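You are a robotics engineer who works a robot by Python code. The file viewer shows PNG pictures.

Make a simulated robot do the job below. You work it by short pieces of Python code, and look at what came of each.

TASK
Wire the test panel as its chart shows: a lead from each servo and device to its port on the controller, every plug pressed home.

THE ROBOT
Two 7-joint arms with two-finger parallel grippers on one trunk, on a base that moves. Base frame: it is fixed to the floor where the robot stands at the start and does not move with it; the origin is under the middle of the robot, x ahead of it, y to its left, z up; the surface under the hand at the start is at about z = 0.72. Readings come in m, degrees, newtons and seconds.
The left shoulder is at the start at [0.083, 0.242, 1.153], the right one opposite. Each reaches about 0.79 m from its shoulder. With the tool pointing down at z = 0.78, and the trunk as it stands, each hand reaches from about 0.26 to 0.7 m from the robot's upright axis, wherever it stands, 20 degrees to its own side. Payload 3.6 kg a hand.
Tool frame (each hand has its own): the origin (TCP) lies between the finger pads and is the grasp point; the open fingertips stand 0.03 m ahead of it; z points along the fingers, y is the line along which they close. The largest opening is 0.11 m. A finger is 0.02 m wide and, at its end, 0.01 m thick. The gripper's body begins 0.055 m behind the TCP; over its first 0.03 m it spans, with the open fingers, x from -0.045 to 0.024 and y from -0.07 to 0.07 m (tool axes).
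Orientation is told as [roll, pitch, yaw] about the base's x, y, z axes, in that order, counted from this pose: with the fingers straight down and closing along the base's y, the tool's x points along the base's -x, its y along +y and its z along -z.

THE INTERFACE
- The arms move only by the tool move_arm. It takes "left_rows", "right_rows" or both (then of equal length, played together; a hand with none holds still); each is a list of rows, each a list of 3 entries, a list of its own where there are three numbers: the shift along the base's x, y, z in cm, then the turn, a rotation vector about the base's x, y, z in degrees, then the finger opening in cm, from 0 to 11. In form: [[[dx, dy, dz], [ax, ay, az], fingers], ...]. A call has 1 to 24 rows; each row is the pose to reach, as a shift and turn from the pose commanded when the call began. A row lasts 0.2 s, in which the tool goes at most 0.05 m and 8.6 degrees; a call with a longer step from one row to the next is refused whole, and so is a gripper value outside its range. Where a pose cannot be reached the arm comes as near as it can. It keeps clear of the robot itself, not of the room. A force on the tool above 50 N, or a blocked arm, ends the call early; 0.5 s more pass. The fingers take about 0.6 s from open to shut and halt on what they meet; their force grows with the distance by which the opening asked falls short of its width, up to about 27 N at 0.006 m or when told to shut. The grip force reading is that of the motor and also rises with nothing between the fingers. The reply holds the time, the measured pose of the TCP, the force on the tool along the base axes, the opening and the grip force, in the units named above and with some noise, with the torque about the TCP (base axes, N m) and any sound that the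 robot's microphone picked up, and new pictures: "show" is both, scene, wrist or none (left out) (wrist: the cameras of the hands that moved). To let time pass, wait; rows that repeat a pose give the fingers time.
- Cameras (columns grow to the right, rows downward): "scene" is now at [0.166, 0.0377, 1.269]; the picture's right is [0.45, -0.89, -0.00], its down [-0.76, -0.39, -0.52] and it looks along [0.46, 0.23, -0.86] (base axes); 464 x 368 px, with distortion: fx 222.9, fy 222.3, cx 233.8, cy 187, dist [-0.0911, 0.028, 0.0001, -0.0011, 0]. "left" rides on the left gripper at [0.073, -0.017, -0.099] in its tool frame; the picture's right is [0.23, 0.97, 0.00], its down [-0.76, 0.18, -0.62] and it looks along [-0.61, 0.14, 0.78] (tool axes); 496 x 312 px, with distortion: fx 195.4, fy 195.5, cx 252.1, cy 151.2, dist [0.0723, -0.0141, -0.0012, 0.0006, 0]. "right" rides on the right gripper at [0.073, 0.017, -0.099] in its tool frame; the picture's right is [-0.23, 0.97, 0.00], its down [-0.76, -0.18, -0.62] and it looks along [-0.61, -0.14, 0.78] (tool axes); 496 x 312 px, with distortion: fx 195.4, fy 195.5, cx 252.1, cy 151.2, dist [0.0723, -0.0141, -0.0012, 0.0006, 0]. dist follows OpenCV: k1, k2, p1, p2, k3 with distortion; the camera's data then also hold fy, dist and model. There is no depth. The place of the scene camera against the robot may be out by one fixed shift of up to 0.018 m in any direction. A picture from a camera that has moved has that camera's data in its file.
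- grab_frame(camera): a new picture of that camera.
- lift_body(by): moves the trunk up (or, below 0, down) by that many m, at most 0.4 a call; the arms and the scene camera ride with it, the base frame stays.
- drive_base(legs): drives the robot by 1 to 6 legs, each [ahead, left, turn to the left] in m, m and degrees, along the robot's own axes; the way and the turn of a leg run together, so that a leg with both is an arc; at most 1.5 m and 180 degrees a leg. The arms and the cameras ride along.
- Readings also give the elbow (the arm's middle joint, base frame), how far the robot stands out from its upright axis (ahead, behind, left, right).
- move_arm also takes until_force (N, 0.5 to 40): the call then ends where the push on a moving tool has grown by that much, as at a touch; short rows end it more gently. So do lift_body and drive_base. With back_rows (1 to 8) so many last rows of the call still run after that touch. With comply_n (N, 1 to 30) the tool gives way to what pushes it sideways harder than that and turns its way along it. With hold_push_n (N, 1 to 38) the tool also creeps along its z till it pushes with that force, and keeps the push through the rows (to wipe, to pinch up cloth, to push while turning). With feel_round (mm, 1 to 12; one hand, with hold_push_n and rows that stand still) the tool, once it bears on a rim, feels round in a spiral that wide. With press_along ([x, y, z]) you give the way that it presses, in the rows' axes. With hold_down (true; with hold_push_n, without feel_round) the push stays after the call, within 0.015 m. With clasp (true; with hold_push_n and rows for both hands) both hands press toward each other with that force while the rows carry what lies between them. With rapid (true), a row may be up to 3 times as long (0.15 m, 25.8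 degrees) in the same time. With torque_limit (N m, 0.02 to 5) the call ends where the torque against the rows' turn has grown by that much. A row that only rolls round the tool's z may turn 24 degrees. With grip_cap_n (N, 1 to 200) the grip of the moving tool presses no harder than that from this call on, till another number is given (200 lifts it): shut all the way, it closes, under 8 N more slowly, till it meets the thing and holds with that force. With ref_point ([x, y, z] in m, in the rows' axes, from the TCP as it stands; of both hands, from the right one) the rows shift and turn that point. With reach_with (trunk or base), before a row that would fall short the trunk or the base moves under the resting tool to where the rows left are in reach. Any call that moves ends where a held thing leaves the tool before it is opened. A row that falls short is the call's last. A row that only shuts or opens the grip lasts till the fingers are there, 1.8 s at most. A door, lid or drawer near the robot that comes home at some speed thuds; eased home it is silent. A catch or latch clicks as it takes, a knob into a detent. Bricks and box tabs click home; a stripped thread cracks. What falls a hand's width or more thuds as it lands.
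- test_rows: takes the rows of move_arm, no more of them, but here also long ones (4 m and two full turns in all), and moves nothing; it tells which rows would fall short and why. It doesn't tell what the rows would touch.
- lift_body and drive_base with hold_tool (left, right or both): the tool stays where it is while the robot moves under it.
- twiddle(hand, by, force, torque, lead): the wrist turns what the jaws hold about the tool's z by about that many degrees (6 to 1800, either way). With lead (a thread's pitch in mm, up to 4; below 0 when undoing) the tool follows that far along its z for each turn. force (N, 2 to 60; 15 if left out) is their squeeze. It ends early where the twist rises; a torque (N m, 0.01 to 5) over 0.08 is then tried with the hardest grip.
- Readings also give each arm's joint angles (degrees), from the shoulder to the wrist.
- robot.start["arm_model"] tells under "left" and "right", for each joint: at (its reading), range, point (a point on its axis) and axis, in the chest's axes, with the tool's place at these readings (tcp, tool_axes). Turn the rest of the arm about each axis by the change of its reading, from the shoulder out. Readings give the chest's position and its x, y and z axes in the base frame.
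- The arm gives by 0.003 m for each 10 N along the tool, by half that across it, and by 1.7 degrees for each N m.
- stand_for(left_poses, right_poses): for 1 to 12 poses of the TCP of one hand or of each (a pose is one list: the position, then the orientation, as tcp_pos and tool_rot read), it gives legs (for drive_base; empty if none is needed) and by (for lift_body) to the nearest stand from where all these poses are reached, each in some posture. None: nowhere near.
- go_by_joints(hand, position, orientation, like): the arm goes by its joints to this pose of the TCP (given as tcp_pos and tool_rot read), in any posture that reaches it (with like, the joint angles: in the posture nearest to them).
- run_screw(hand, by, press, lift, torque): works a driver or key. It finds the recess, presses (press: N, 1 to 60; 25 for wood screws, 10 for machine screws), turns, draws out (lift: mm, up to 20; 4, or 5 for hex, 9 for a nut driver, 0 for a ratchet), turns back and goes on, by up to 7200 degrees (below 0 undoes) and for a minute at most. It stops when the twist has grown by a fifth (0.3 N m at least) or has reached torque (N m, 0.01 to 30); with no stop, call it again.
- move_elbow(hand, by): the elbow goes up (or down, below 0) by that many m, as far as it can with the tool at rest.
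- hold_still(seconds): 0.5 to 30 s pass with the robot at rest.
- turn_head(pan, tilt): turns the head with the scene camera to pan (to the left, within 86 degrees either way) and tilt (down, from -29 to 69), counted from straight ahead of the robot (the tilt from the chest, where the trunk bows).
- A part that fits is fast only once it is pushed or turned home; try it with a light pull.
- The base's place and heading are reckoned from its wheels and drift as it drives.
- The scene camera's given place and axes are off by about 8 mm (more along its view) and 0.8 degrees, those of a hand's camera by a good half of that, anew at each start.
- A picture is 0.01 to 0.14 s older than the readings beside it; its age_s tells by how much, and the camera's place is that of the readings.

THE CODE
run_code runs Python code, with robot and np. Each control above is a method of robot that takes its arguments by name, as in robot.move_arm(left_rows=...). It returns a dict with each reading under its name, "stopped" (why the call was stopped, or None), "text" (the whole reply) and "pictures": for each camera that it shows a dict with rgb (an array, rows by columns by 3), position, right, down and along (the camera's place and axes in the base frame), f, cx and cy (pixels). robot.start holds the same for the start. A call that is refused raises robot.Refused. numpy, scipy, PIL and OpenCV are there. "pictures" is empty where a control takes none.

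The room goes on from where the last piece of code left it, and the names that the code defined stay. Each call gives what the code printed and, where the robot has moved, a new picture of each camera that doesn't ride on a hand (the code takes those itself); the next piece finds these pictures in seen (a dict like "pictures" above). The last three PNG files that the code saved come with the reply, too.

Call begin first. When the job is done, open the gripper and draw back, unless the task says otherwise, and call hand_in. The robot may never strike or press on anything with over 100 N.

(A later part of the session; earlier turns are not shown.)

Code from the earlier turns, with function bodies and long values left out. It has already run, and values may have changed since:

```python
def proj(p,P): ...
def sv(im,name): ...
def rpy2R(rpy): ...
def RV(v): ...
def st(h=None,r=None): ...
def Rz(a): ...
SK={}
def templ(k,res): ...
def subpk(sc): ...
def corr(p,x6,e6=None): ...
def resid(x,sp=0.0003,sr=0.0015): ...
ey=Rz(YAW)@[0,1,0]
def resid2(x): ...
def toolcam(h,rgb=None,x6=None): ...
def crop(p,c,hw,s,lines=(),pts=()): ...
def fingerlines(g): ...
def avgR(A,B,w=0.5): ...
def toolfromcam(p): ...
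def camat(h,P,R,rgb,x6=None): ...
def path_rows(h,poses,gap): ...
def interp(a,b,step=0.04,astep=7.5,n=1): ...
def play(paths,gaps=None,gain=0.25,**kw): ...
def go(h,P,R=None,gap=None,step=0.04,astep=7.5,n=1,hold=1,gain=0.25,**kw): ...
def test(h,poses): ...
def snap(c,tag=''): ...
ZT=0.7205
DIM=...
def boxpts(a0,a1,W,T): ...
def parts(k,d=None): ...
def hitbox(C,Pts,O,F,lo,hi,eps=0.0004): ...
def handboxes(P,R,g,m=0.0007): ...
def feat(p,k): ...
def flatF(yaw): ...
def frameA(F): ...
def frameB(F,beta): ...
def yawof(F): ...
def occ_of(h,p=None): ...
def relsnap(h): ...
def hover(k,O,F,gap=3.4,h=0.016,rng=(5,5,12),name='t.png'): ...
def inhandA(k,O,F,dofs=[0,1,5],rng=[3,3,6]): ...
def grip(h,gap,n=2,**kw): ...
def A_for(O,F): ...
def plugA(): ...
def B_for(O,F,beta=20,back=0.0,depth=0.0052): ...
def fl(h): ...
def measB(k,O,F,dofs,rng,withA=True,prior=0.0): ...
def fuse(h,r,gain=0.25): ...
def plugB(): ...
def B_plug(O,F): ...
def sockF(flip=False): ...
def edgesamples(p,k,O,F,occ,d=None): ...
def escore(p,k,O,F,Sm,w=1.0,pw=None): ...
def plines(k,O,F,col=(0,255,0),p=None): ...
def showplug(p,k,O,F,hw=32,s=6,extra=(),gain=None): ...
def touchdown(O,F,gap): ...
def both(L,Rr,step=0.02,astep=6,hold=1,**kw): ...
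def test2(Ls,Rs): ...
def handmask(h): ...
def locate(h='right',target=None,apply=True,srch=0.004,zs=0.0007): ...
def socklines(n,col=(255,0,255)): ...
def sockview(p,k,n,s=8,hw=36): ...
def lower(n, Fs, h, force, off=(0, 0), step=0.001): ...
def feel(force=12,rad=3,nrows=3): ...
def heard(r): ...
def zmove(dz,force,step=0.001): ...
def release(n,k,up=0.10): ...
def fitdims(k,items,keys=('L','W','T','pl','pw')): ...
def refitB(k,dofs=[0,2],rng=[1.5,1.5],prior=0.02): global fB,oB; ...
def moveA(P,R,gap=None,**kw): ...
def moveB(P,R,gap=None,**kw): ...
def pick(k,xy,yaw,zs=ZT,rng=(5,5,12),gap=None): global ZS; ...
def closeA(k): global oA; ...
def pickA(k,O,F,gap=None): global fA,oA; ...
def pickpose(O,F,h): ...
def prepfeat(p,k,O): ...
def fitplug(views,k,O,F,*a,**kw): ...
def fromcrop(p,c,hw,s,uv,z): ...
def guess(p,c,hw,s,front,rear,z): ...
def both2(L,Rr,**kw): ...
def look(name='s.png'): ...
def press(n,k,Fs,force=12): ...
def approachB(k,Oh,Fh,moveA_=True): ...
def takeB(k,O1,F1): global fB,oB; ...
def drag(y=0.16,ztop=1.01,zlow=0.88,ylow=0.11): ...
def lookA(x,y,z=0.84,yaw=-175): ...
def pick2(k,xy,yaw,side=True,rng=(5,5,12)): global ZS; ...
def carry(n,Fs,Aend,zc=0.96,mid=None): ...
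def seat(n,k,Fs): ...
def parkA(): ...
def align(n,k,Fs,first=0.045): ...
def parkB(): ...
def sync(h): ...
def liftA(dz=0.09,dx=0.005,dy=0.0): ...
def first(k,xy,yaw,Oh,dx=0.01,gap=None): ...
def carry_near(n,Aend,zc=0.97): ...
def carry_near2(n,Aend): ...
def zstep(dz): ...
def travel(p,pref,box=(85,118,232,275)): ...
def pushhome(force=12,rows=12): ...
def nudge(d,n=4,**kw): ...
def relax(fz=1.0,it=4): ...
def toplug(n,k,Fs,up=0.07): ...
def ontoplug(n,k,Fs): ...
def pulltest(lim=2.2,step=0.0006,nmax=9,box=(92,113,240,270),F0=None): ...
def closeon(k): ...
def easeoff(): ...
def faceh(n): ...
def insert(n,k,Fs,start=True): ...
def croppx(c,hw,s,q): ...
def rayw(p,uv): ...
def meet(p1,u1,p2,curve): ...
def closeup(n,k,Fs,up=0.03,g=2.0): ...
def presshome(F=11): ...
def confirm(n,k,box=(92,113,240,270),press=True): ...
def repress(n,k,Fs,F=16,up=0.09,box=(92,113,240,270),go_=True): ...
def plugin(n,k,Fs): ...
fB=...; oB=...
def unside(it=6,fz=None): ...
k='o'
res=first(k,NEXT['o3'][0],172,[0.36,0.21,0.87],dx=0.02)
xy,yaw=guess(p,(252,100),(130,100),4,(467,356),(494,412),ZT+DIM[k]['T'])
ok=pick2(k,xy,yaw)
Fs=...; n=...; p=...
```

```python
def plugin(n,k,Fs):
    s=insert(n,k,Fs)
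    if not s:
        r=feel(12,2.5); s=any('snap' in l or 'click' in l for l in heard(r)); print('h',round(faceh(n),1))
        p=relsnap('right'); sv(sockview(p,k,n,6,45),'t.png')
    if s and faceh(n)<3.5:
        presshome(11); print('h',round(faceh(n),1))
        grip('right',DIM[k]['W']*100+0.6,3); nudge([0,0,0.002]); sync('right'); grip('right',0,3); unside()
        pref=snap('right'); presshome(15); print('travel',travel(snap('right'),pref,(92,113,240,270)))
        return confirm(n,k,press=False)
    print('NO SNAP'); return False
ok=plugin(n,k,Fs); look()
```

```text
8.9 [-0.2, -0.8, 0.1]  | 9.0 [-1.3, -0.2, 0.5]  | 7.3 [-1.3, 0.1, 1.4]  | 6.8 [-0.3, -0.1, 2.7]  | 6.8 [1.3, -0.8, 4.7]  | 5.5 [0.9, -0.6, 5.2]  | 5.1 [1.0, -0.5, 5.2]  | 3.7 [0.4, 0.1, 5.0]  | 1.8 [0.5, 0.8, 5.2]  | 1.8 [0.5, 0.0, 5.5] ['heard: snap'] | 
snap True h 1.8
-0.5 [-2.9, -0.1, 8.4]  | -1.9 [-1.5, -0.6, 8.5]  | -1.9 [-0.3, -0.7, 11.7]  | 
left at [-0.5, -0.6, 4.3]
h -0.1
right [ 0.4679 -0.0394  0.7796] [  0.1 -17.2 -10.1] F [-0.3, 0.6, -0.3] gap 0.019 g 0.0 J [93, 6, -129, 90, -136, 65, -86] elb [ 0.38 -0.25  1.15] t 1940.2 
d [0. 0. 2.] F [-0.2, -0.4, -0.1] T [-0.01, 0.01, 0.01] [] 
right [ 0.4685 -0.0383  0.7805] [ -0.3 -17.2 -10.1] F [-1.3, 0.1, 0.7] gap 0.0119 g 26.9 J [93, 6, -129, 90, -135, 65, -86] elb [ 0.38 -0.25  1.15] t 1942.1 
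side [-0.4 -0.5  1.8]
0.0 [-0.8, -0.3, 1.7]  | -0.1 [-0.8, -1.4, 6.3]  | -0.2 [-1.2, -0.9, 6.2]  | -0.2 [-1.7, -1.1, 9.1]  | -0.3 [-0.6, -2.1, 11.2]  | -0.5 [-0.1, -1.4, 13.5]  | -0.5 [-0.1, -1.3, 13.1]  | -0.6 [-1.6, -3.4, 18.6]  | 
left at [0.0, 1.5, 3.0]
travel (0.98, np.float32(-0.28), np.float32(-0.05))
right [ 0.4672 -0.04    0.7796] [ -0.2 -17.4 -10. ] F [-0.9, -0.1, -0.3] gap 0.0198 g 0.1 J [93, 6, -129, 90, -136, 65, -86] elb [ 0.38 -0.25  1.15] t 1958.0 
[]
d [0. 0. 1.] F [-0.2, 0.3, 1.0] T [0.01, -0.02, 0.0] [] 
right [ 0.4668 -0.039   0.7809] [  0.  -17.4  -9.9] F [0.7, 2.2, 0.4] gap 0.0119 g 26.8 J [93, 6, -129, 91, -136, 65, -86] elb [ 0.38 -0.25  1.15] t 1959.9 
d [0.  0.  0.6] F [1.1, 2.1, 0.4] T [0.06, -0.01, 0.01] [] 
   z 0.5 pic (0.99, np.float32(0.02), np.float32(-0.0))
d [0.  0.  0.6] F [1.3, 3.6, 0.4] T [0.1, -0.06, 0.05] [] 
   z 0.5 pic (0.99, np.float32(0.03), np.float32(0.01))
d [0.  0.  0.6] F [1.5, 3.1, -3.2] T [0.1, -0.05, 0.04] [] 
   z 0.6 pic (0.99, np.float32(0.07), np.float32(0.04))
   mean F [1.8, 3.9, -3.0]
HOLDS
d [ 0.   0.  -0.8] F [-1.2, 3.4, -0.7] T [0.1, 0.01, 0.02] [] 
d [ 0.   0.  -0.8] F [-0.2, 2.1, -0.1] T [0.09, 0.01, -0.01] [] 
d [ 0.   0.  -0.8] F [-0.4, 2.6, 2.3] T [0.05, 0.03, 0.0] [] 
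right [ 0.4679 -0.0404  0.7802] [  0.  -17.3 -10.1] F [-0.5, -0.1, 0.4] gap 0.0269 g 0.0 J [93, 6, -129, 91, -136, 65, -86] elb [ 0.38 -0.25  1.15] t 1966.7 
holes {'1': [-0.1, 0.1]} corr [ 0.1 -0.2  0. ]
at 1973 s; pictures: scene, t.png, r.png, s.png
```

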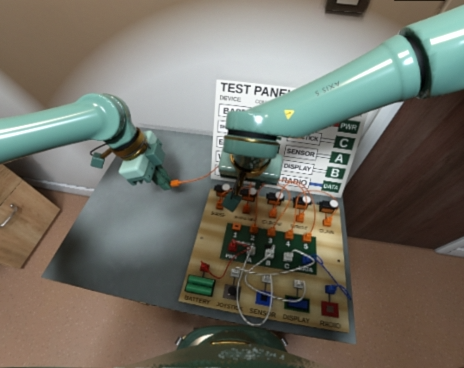

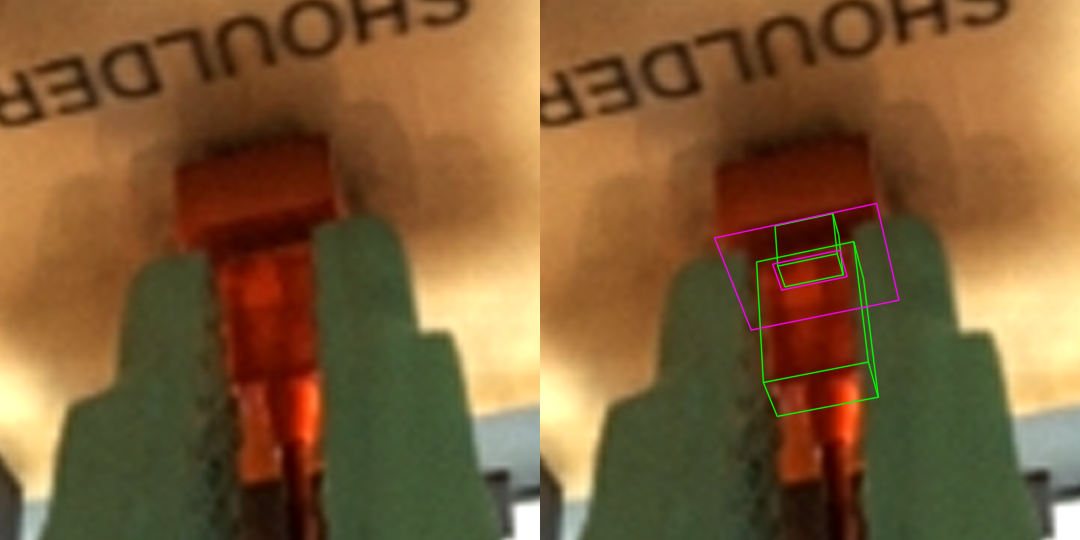

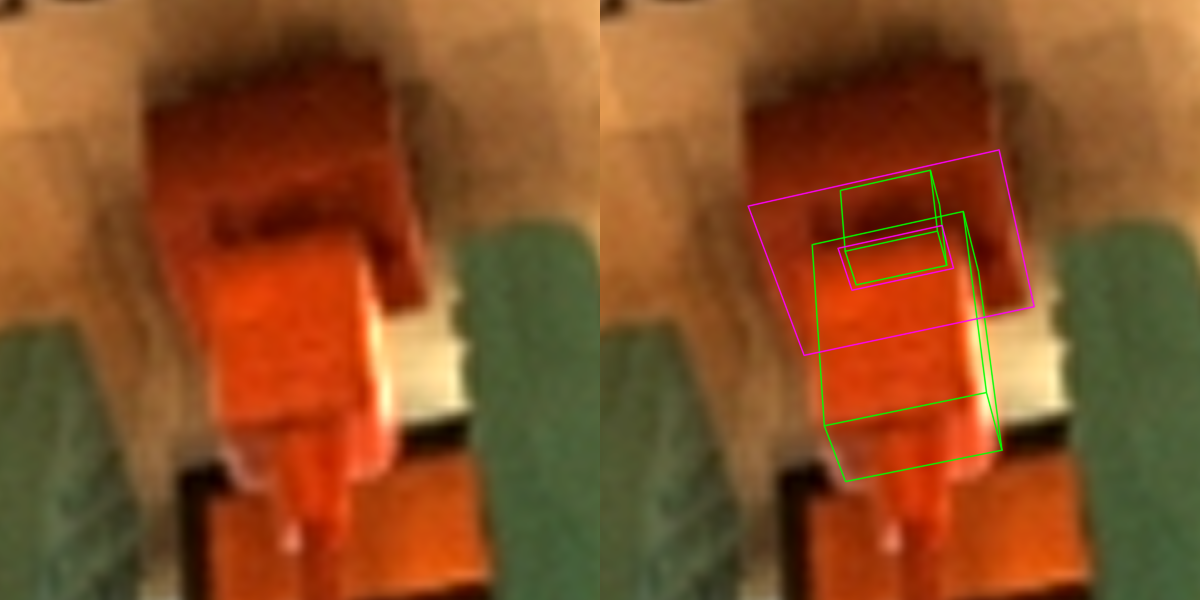

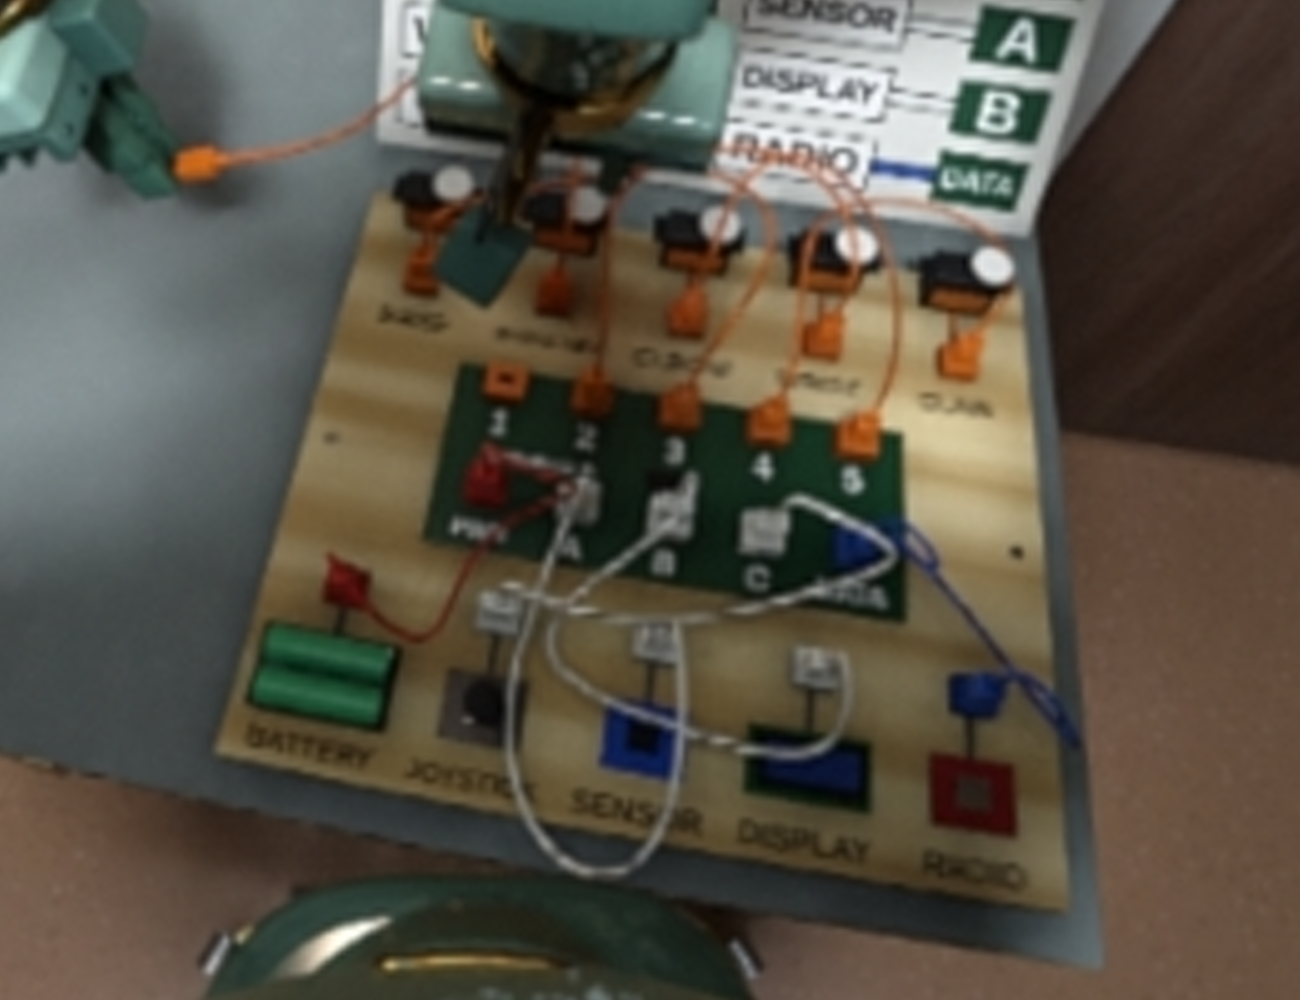

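```python
moveB([0.43,-0.10,0.98],rpy2R([0,30,-70]),gap=3.2,hold=0)
res=approachB(k,np.array([0.43,0.12,0.92]),Rz(95)@RV([0,20,0])); st(); look()
```

```text
score 0.56 shift [ 0.2 -0.8  0.   1.3] in tool [ 2.3  0.7 49.4] [-0.   1.3  0. ]
left [0.4286 0.1381 0.9413] [ -0.3 -19.9 -85. ] F [0.7, 0.7, -0.6] gap 0.0071 g 26.2 J [85, 49, -88, 117, 108, -80, 5] elb [0.29 0.46 1.14] t 1981.1 
right [0.434  0.0812 0.9483] [ -0.1  50.1 -85.2] F [0.2, 0.7, -0.1] gap 0.0321 g 0.0 J [82, 23, -93, 99, -94, 43, -41] elb [ 0.36 -0.34  1.11] t 1981.1
at 1981 s; pictures: scene, t.png, s.png
```

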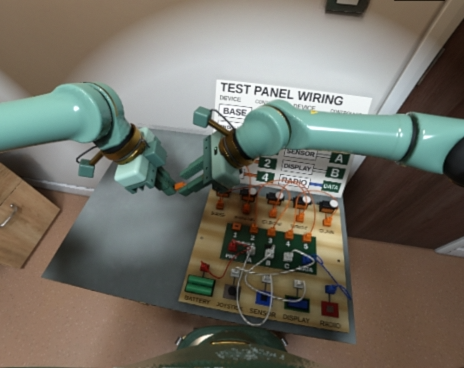

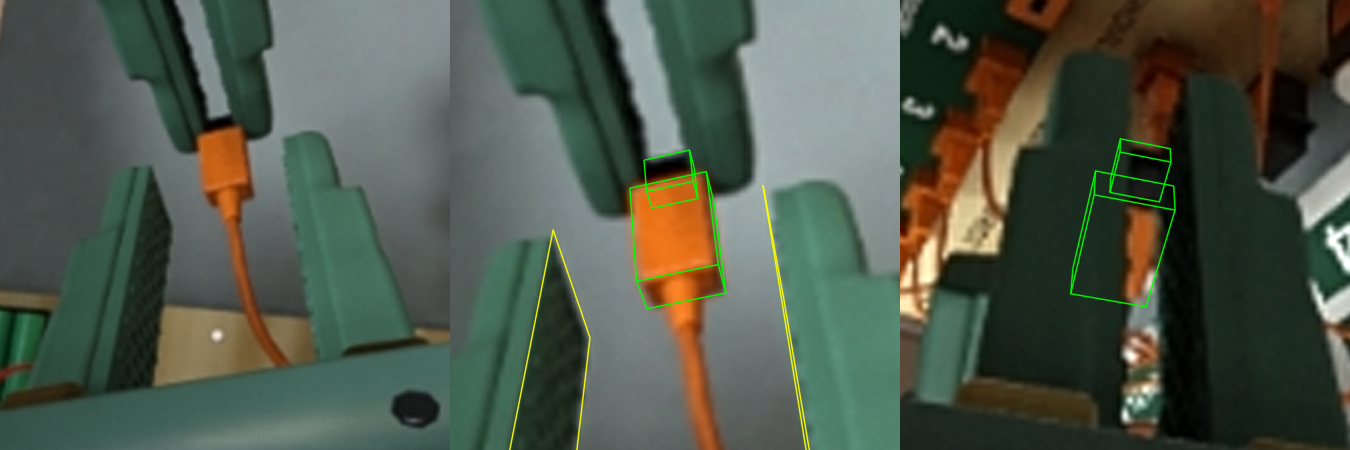

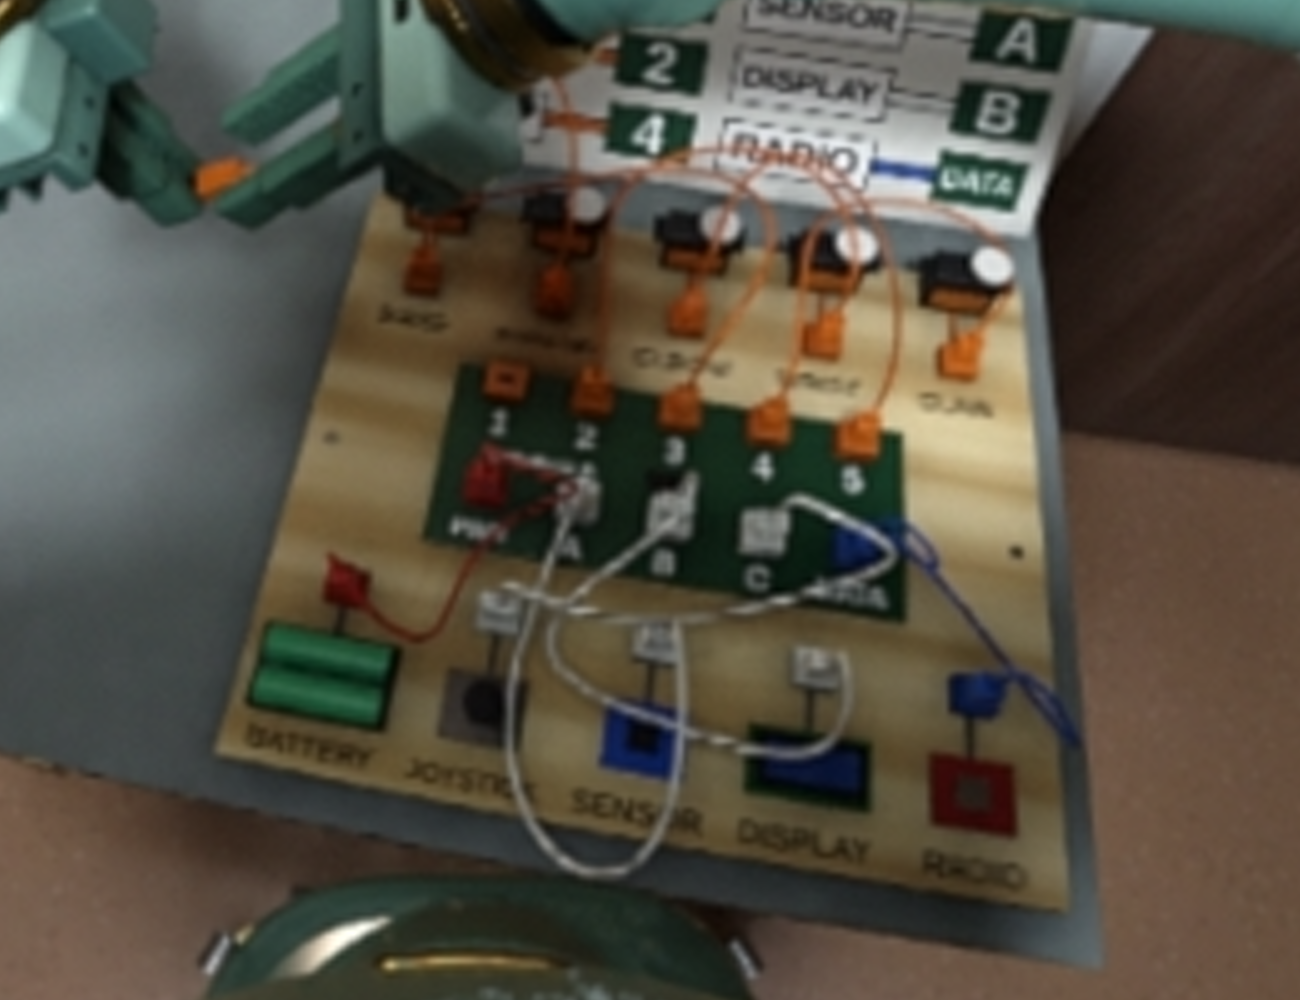

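```python
n='1'
if takeB(k,*res):
    moveA([0.44,0.33,0.95],rpy2R([0,-5,-80]),gap=5,hold=0)
    moveB(*B_plug(np.array([0.42,0.07,0.91]),Rz(140)@RV([0,55,0])),step=0.02,astep=6,hold=0)
    moveB(*B_plug(np.array([0.415,0.03,0.87]),Fs),step=0.02,astep=6,hold=0)
    moveB(*B_plug(SK[n]+[0.0,0.0,0.08],Fs),step=0.02,astep=6); st('right'); p=snap('right'); sv(crop(p,(252,100),(200,100),3.5),'r.png'); look()
```

```text
score 0.54 shift [ 0.  -0.5 -0.4] in tool [ 1.7  0.5 39.8] [0.  1.3 0. ]
right [0.4335 0.0906 0.9421] [ -0.2  50.1 -85.1] F [-1.1, -0.2, 0.6] gap 0.0118 g 27.2 J [82, 21, -93, 98, -95, 42, -41] elb [ 0.36 -0.33  1.11] t 1983.5 
left [0.4288 0.1381 0.9411] [ -0.3 -19.9 -84.9] F [0.2, 0.2, -0.2] gap 0.0497 g 0.1 J [85, 49, -88, 117, 108, -80, 5] elb [0.29 0.46 1.14] t 1984.5 
in B [ 2.   0.  36.4] beta 17.6 score 0.63
right [ 0.4133 -0.0112  0.8631] [ -0.2 -17.7  -9.5] F [0.1, 0.1, -0.4] gap 0.0118 g 27.1 J [108, 0, -129, 108, -129, 69, -74] elb [ 0.38 -0.22  1.23] t 1993.2
at 1993 s; pictures: scene, t.png, r.png, s.png
```

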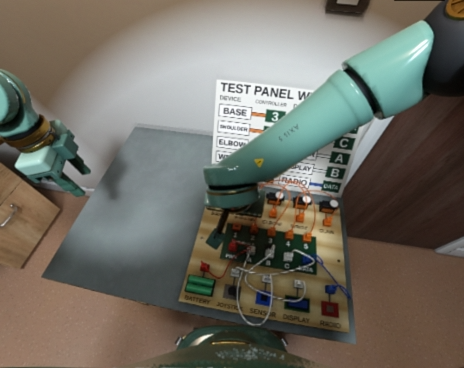

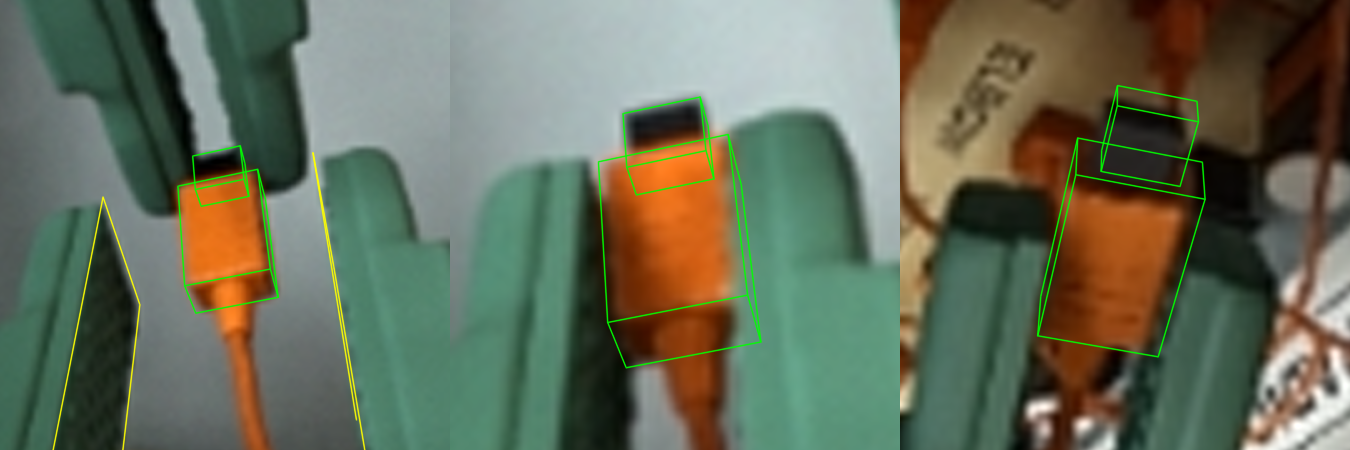

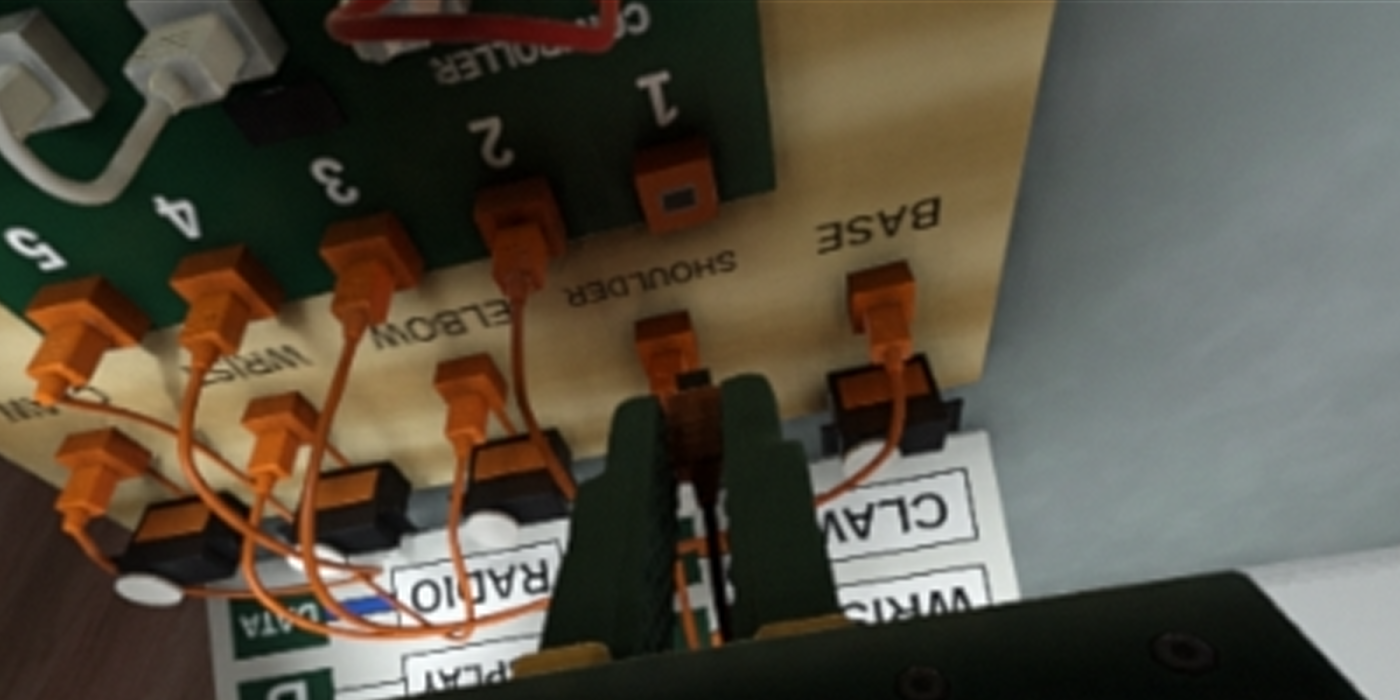

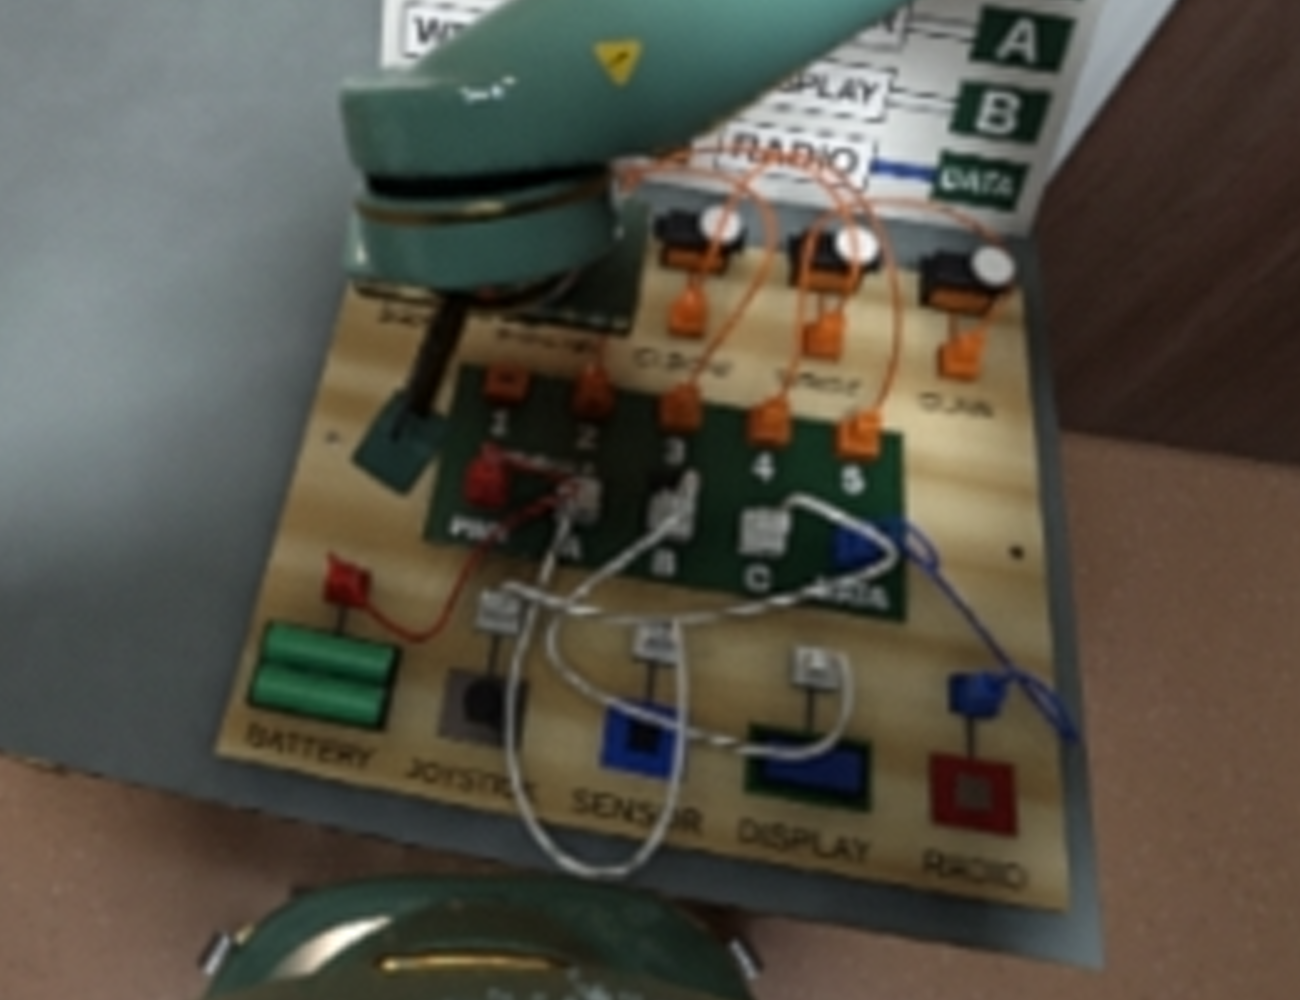

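```python
align(n,k,Fs); print(np.round(oB*1000,1),np.degrees(np.arctan2(fB[0,0],fB[2,0])))
```

```text
refit [ 0.6 -0.4] score 0.49
holes {'1': [1.3, 0.2]} corr [-1.3  0.  -0.1]
no holes
right [ 0.4136 -0.0126  0.7966] [  0.1 -17.5  -9.8] F [0.5, 0.1, 0.4] gap 0.0118 g 26.9 J [99, -2, -134, 100, -135, 65, -71] elb [ 0.38 -0.21  1.18] t 1998.0 
[ 1.9  0.  37.1] 17.602571529832613
at 1998 s; pictures: scene, t.png
```

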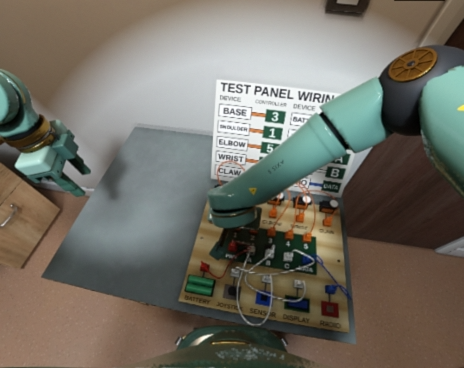

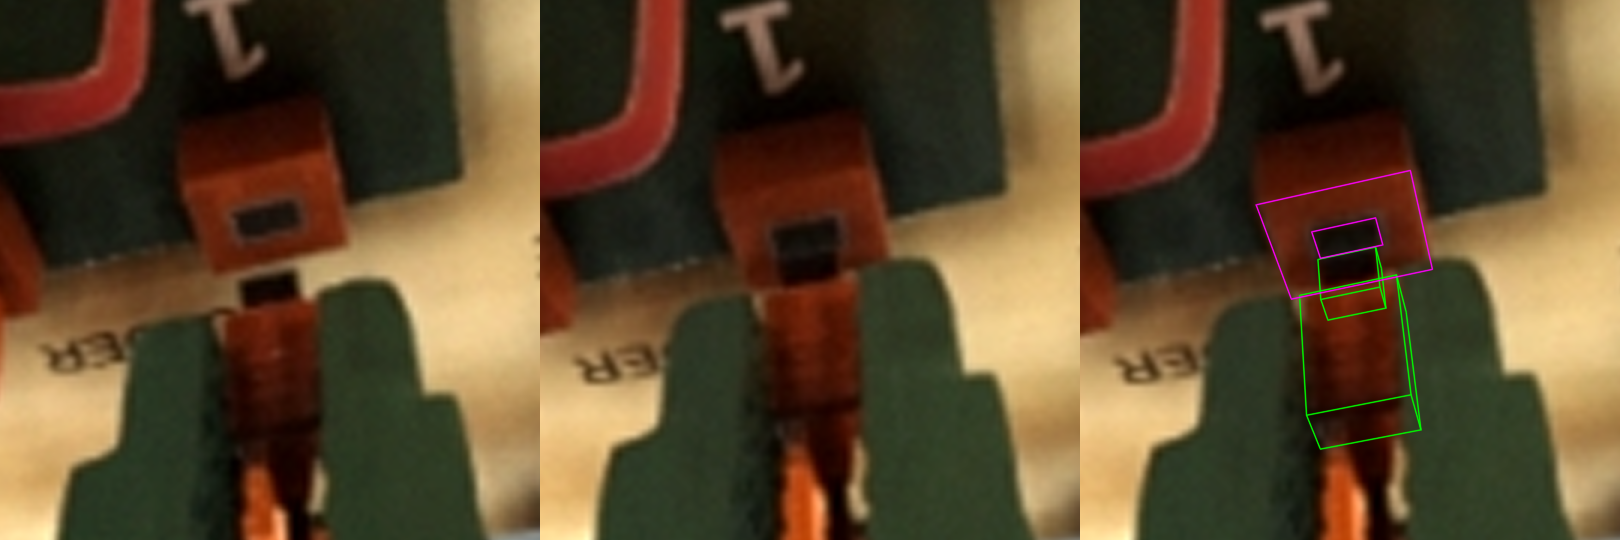

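```python
ok=plugin(n,k,Fs); look()
```

```text
8.9 [0.5, -0.1, 0.7]  | 8.5 [0.6, -0.5, 1.1]  | 7.7 [0.7, -0.2, 0.6]  | 7.7 [-0.1, 0.2, 0.3]  | 5.9 [0.3, -0.1, 2.7]  | 4.5 [2.8, -0.7, 3.4]  | 5.5 [2.5, 0.1, 5.1]  | 5.5 [2.3, -0.4, 5.3]  | 1.9 [0.1, -1.2, 4.6]  | 1.3 [1.9, -1.2, 5.2] ['heard: snap'] | 
snap True h 1.3
-0.5 [-0.5, -0.9, 4.3]  | -1.0 [-0.1, 0.8, 6.1]  | -1.1 [0.8, -1.6, 9.2]  | -1.1 [-0.6, -1.3, 11.0]  | -1.2 [-0.7, -1.5, 14.0]  | 
left at [-0.2, -0.2, 2.9]
h 0.2
right [ 0.4136 -0.0115  0.7852] [  0.1 -17.7  -9.8] F [0.1, -0.3, -0.2] gap 0.0191 g 0.1 J [97, -3, -135, 98, -136, 64, -70] elb [ 0.38 -0.21  1.17] t 2011.9 
d [0. 0. 2.] F [0.1, 0.4, 0.1] T [0.02, 0.0, -0.01] [] 
right [ 0.4138 -0.0117  0.7855] [  0.1 -17.7  -9.8] F [-1.6, 0.3, 1.9] gap 0.0122 g 26.5 J [98, -3, -135, 99, -136, 65, -70] elb [ 0.38 -0.21  1.17] t 2013.8 
side [-1.5  1.2  1.3]
0.0 [-1.3, -0.8, 4.5]  | -0.2 [-1.8, -0.4, 6.3]  | -0.3 [-2.0, -1.9, 9.2]  | -0.9 [-1.9, -1.1, 12.0]  | -1.0 [-1.0, -1.8, 13.9]  | -1.1 [0.4, -1.1, 16.8]  | 
left at [0.4, 1.3, 3.3]
travel (0.97, np.float32(-0.23), np.float32(-0.14))
right [ 0.4129 -0.0119  0.7853] [  0.1 -17.4  -9.9] F [-0.5, -0.1, -0.1] gap 0.0201 g 0.0 J [97, -2, -135, 99, -136, 64, -70] elb [ 0.38 -0.2   1.17] t 2028.3 
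[]
d [0. 0. 1.] F [0.5, -0.4, -0.5] T [0.0, 0.01, 0.01] [] 
right [ 0.4128 -0.0119  0.7859] [  0.4 -17.4  -9.9] F [0.0, 2.8, 2.3] gap 0.0124 g 26.9 J [98, -2, -135, 99, -136, 64, -70] elb [ 0.38 -0.21  1.17] t 2030.2 
d [0.  0.  0.6] F [0.5, 2.9, -0.8] T [0.13, 0.01, 0.05] [] 
   z 0.2 pic (0.99, np.float32(-0.0), np.float32(0.02))
d [0.  0.  0.6] F [0.3, 3.2, -1.0] T [0.09, -0.08, 0.03] [] 
   z 0.2 pic (0.99, np.float32(-0.01), np.float32(0.02))
d [0.  0.  0.6] F [1.2, 4.1, -2.8] T [0.13, -0.02, 0.07] [] 
   z 0.2 pic (0.99, np.float32(0.03), np.float32(0.04))
   mean F [1.8, 4.2, -3.1]
HOLDS
d [ 0.   0.  -0.8] F [1.5, 3.9, 1.0] T [0.12, -0.03, 0.02] [] 
d [ 0.   0.  -0.8] F [1.4, 3.4, -1.2] T [0.11, -0.04, 0.02] [] 
d [ 0.   0.  -0.8] F [1.5, 3.0, 1.7] T [0.1, -0.05, 0.05] [] 
right [ 0.4126 -0.0129  0.7862] [ -0.2 -17.6  -9.6] F [0.3, 0.1, -0.4] gap 0.027 g 0.0 J [98, -3, -135, 99, -136, 65, -70] elb [ 0.38 -0.21  1.17] t 2037.4 
no holes
at 2044 s; pictures: scene, t.png, r.png, s.png
```

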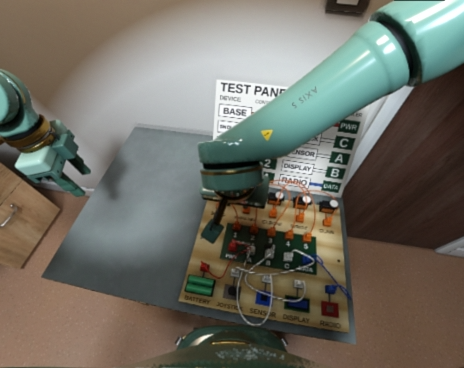

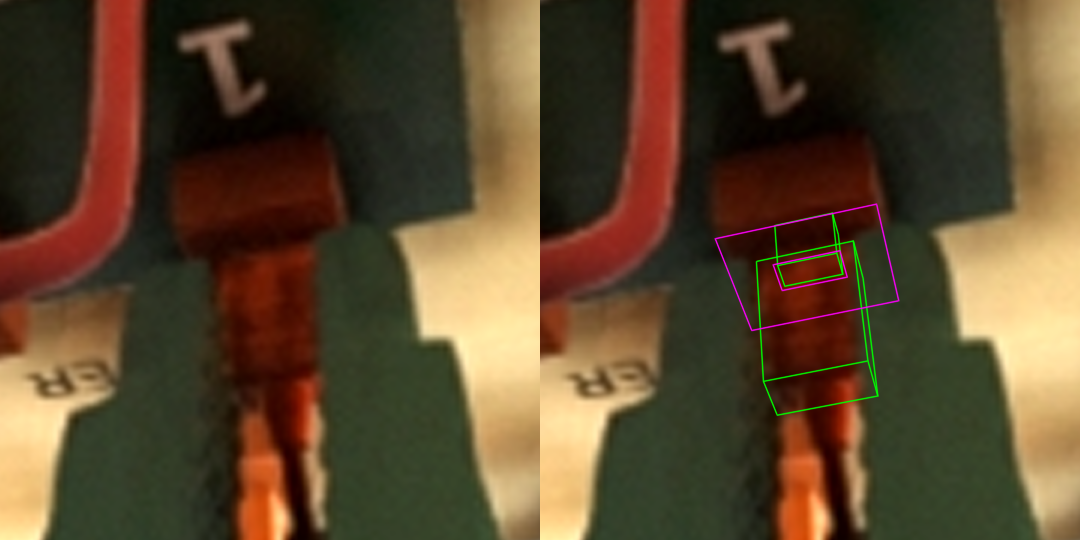

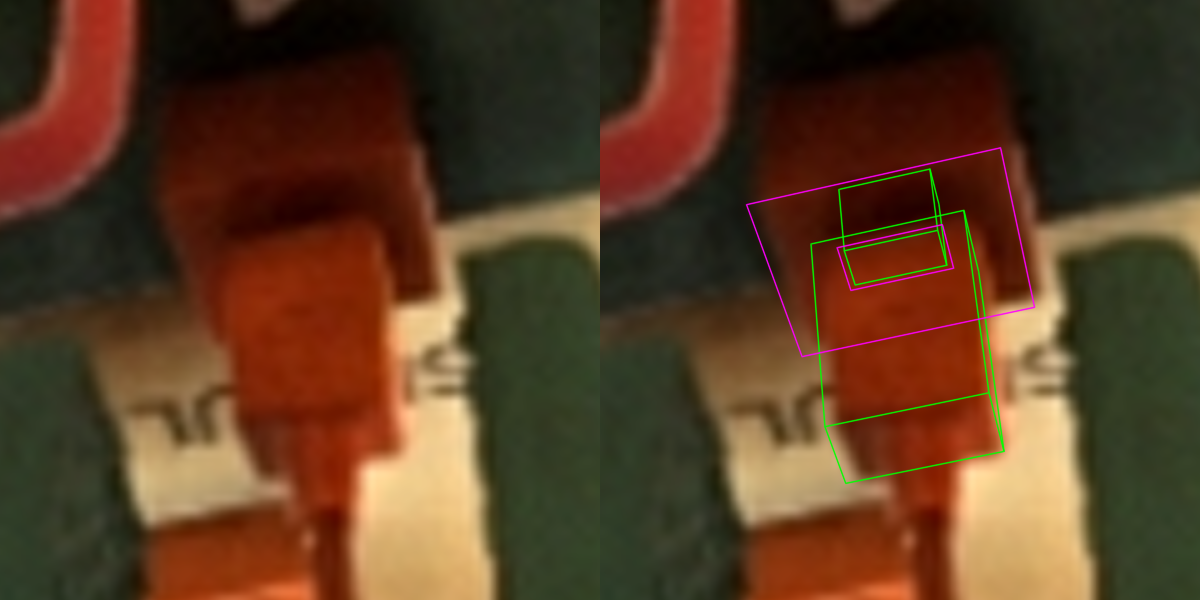

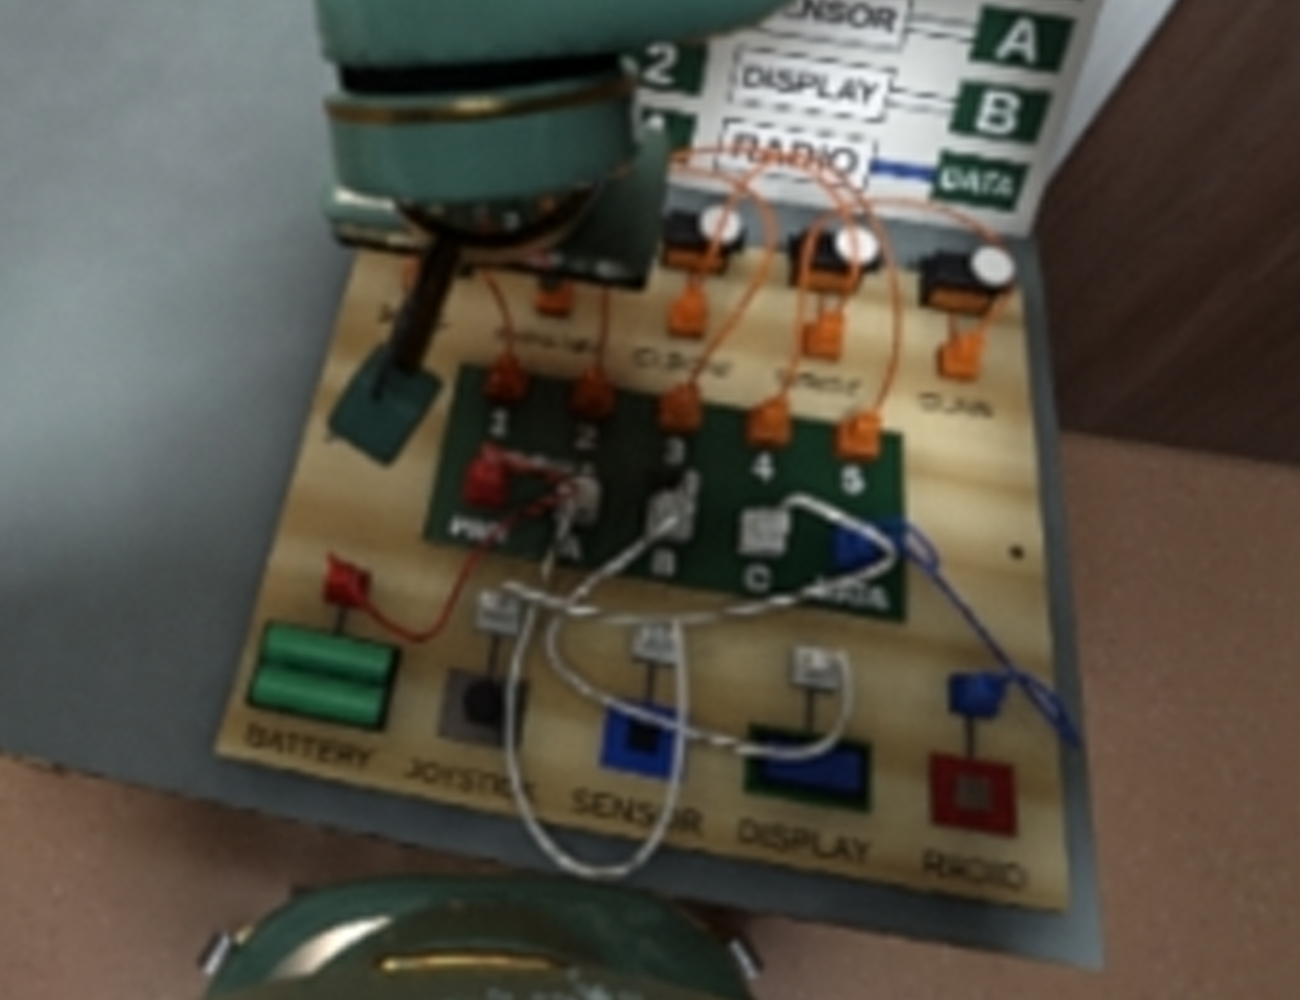

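```python
def closeview(n,k,Fs,name='r.png'):
    P,R=B_plug(SK[n],Fs); go('right',P-R[:,2]*0.012,R,step=0.006,hold=3,gain=0); p=relsnap('right')
    c=proj(p,SK[n]+[0,0,0.005])[0]; im=np.asarray(p['rgb']).astype(float); g=float(np.clip(230/np.percentile(im[85:150,220:285],99),1,3)); q=dict(p,rgb=np.clip(im*g,0,255))
    sv(np.hstack([crop(q,c,30,10),crop(q,c,30,10,plines(k,SK[n],Fs,p=p)+socklines(n)),crop(q,(252,120),75,4)]),name); st('right'); return p
p=toplug('2','o',Fs,up=0.09); p=closeview('2','o',Fs)
```

```text
no holes
right [ 0.3929 -0.0564  0.8188] [ -0.2 -17.4 -10.1] F [0.1, 0.8, -0.1] gap 0.027 g 0.0 J [104, 4, -136, 112, -140, 67, -66] elb [ 0.38 -0.25  1.2 ] t 2047.8 
right [ 0.4008 -0.0574  0.7976] [ -0.2 -17.4 -10.1] F [0.3, 0.5, 1.0] gap 0.027 g 0.1 J [101, 4, -137, 108, -141, 65, -66] elb [ 0.38 -0.24  1.19] t 2049.3
at 2049 s; pictures: scene, t.png, r.png
```

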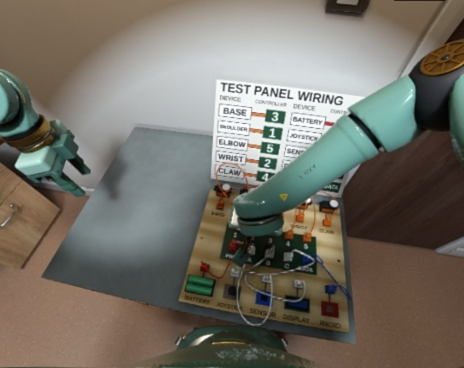

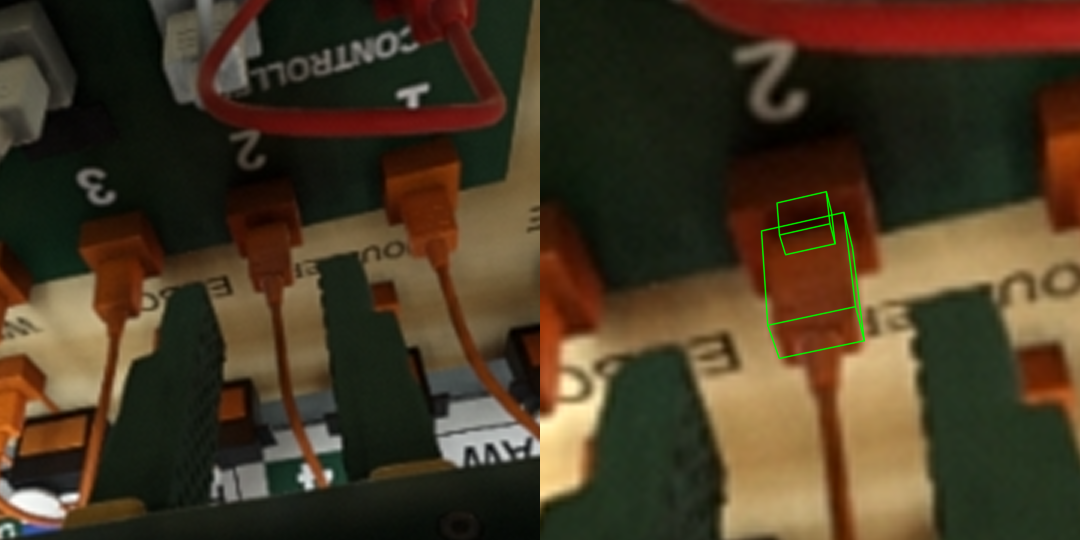

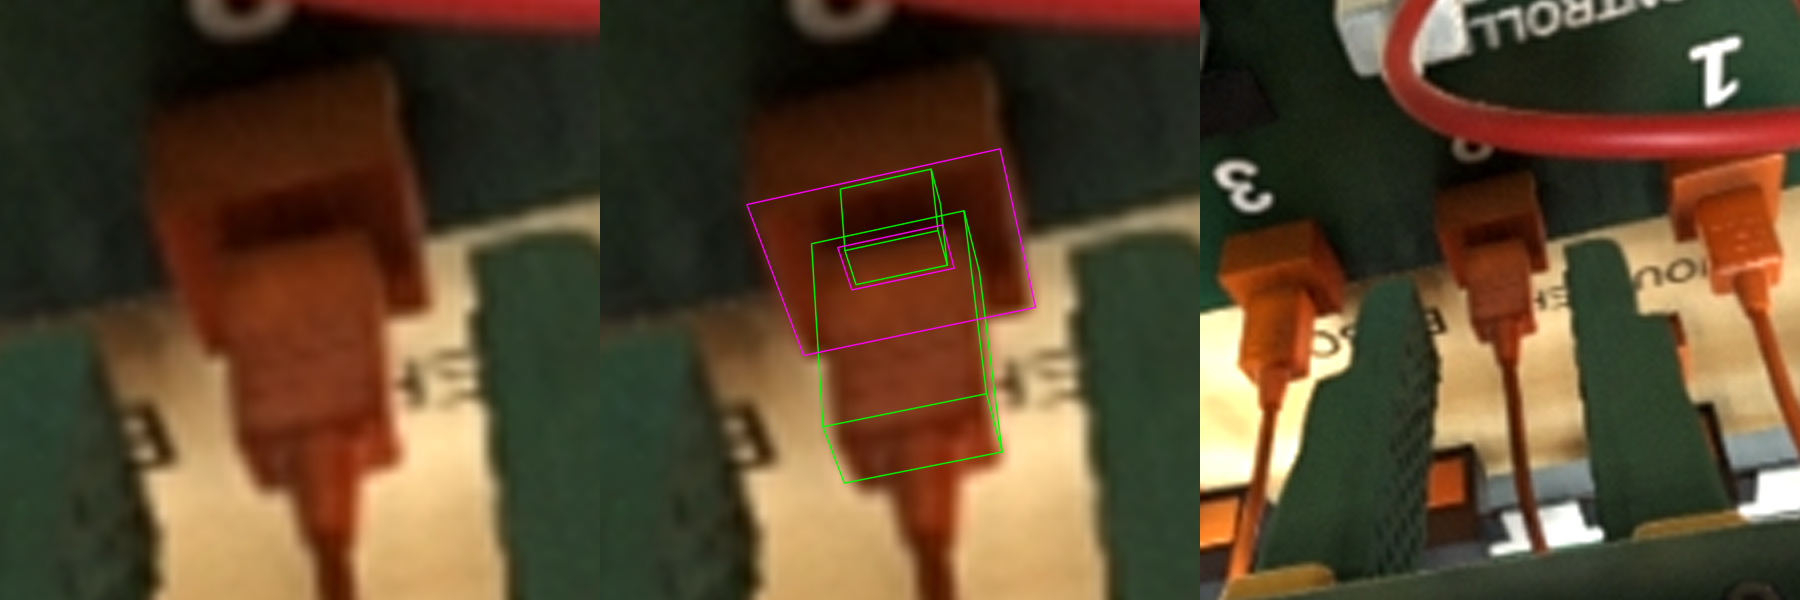

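```python
Fs=sockF(False)
print(repress('2','o',Fs,F=15,go_=False))
```

```text
right [ 0.4042 -0.0591  0.7876] [ -0.2 -17.4 -10.1] F [0.7, -0.4, -0.1] gap 0.0158 g 0.0 J [99, 4, -137, 106, -142, 64, -67] elb [ 0.38 -0.24  1.18] t 2052.1 
right [ 0.4044 -0.0591  0.7875] [ -0.2 -17.3 -10.1] F [-1.2, 0.9, 1.3] gap 0.0118 g 27.0 J [99, 4, -137, 106, -142, 64, -67] elb [ 0.38 -0.24  1.18] t 2053.1 
0.0 [0.9, -0.7, 0.6]  | 0.0 [1.4, -0.3, 4.8]  | -0.1 [1.4, -1.8, 6.5]  | -0.2 [1.2, -0.6, 8.8]  | -0.3 [1.3, -1.3, 12.7]  | -0.3 [1.3, -0.7, 14.2]  | -0.4 [1.0, -3.3, 17.7]  | 
left at [0.3, 0.9, 4.2]
travel (0.89, np.float32(-1.13), np.float32(-0.72))
right [ 0.4039 -0.0585  0.7839] [  0.  -17.7 -10.1] F [0.5, 0.3, 0.0] gap 0.02 g 0.0 J [99, 4, -138, 106, -142, 64, -66] elb [ 0.38 -0.24  1.18] t 2061.1 
[]
d [0. 0. 1.] F [0.3, 0.3, -0.5] T [0.0, 0.02, 0.01] [] 
right [ 0.4036 -0.0592  0.7854] [  0.1 -17.7 -10.1] F [0.5, 1.6, 0.7] gap 0.0117 g 26.9 J [99, 4, -138, 106, -142, 64, -66] elb [ 0.38 -0.24  1.18] t 2063.4 
d [0.  0.  0.6] F [0.1, 2.0, 1.0] T [0.07, -0.02, 0.02] [] 
   z 0.2 pic (0.99, np.float32(-0.01), np.float32(0.04))
d [0.  0.  0.6] F [1.0, 2.7, 0.5] T [0.1, -0.04, 0.05] [] 
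   z 0.2 pic (0.99, np.float32(0.1), np.float32(0.05))
d [0.  0.  0.6] F [1.6, 4.3, -1.9] T [0.12, -0.02, 0.04] [] 
   z 0.3 pic (0.96, np.float32(0.42), np.float32(0.09))
d [0.  0.  0.6] F [1.6, 3.9, -2.7] T [0.13, -0.06, 0.03] [] 
   z 0.3 pic (0.97, np.float32(0.37), np.float32(0.12))
   mean F [2.7, 2.5, -2.1]
HOLDS
d [ 0.   0.  -0.8] F [1.5, 2.5, -0.2] T [0.13, -0.08, 0.03] [] 
d [ 0.   0.  -0.8] F [1.0, 3.1, -0.1] T [0.08, -0.08, -0.01] [] 
d [ 0.   0.  -0.8] F [-0.5, 2.5, 1.3] T [0.09, -0.03, 0.02] [] 
right [ 0.4045 -0.0598  0.7847] [ -0.2 -17.6  -9.9] F [1.0, 0.6, -0.5] gap 0.0268 g 0.0 J [99, 4, -138, 106, -142, 64, -67] elb [ 0.38 -0.24  1.18] t 2071.1 
no holes
True
at 2078 s; pictures: scene, r.png
```

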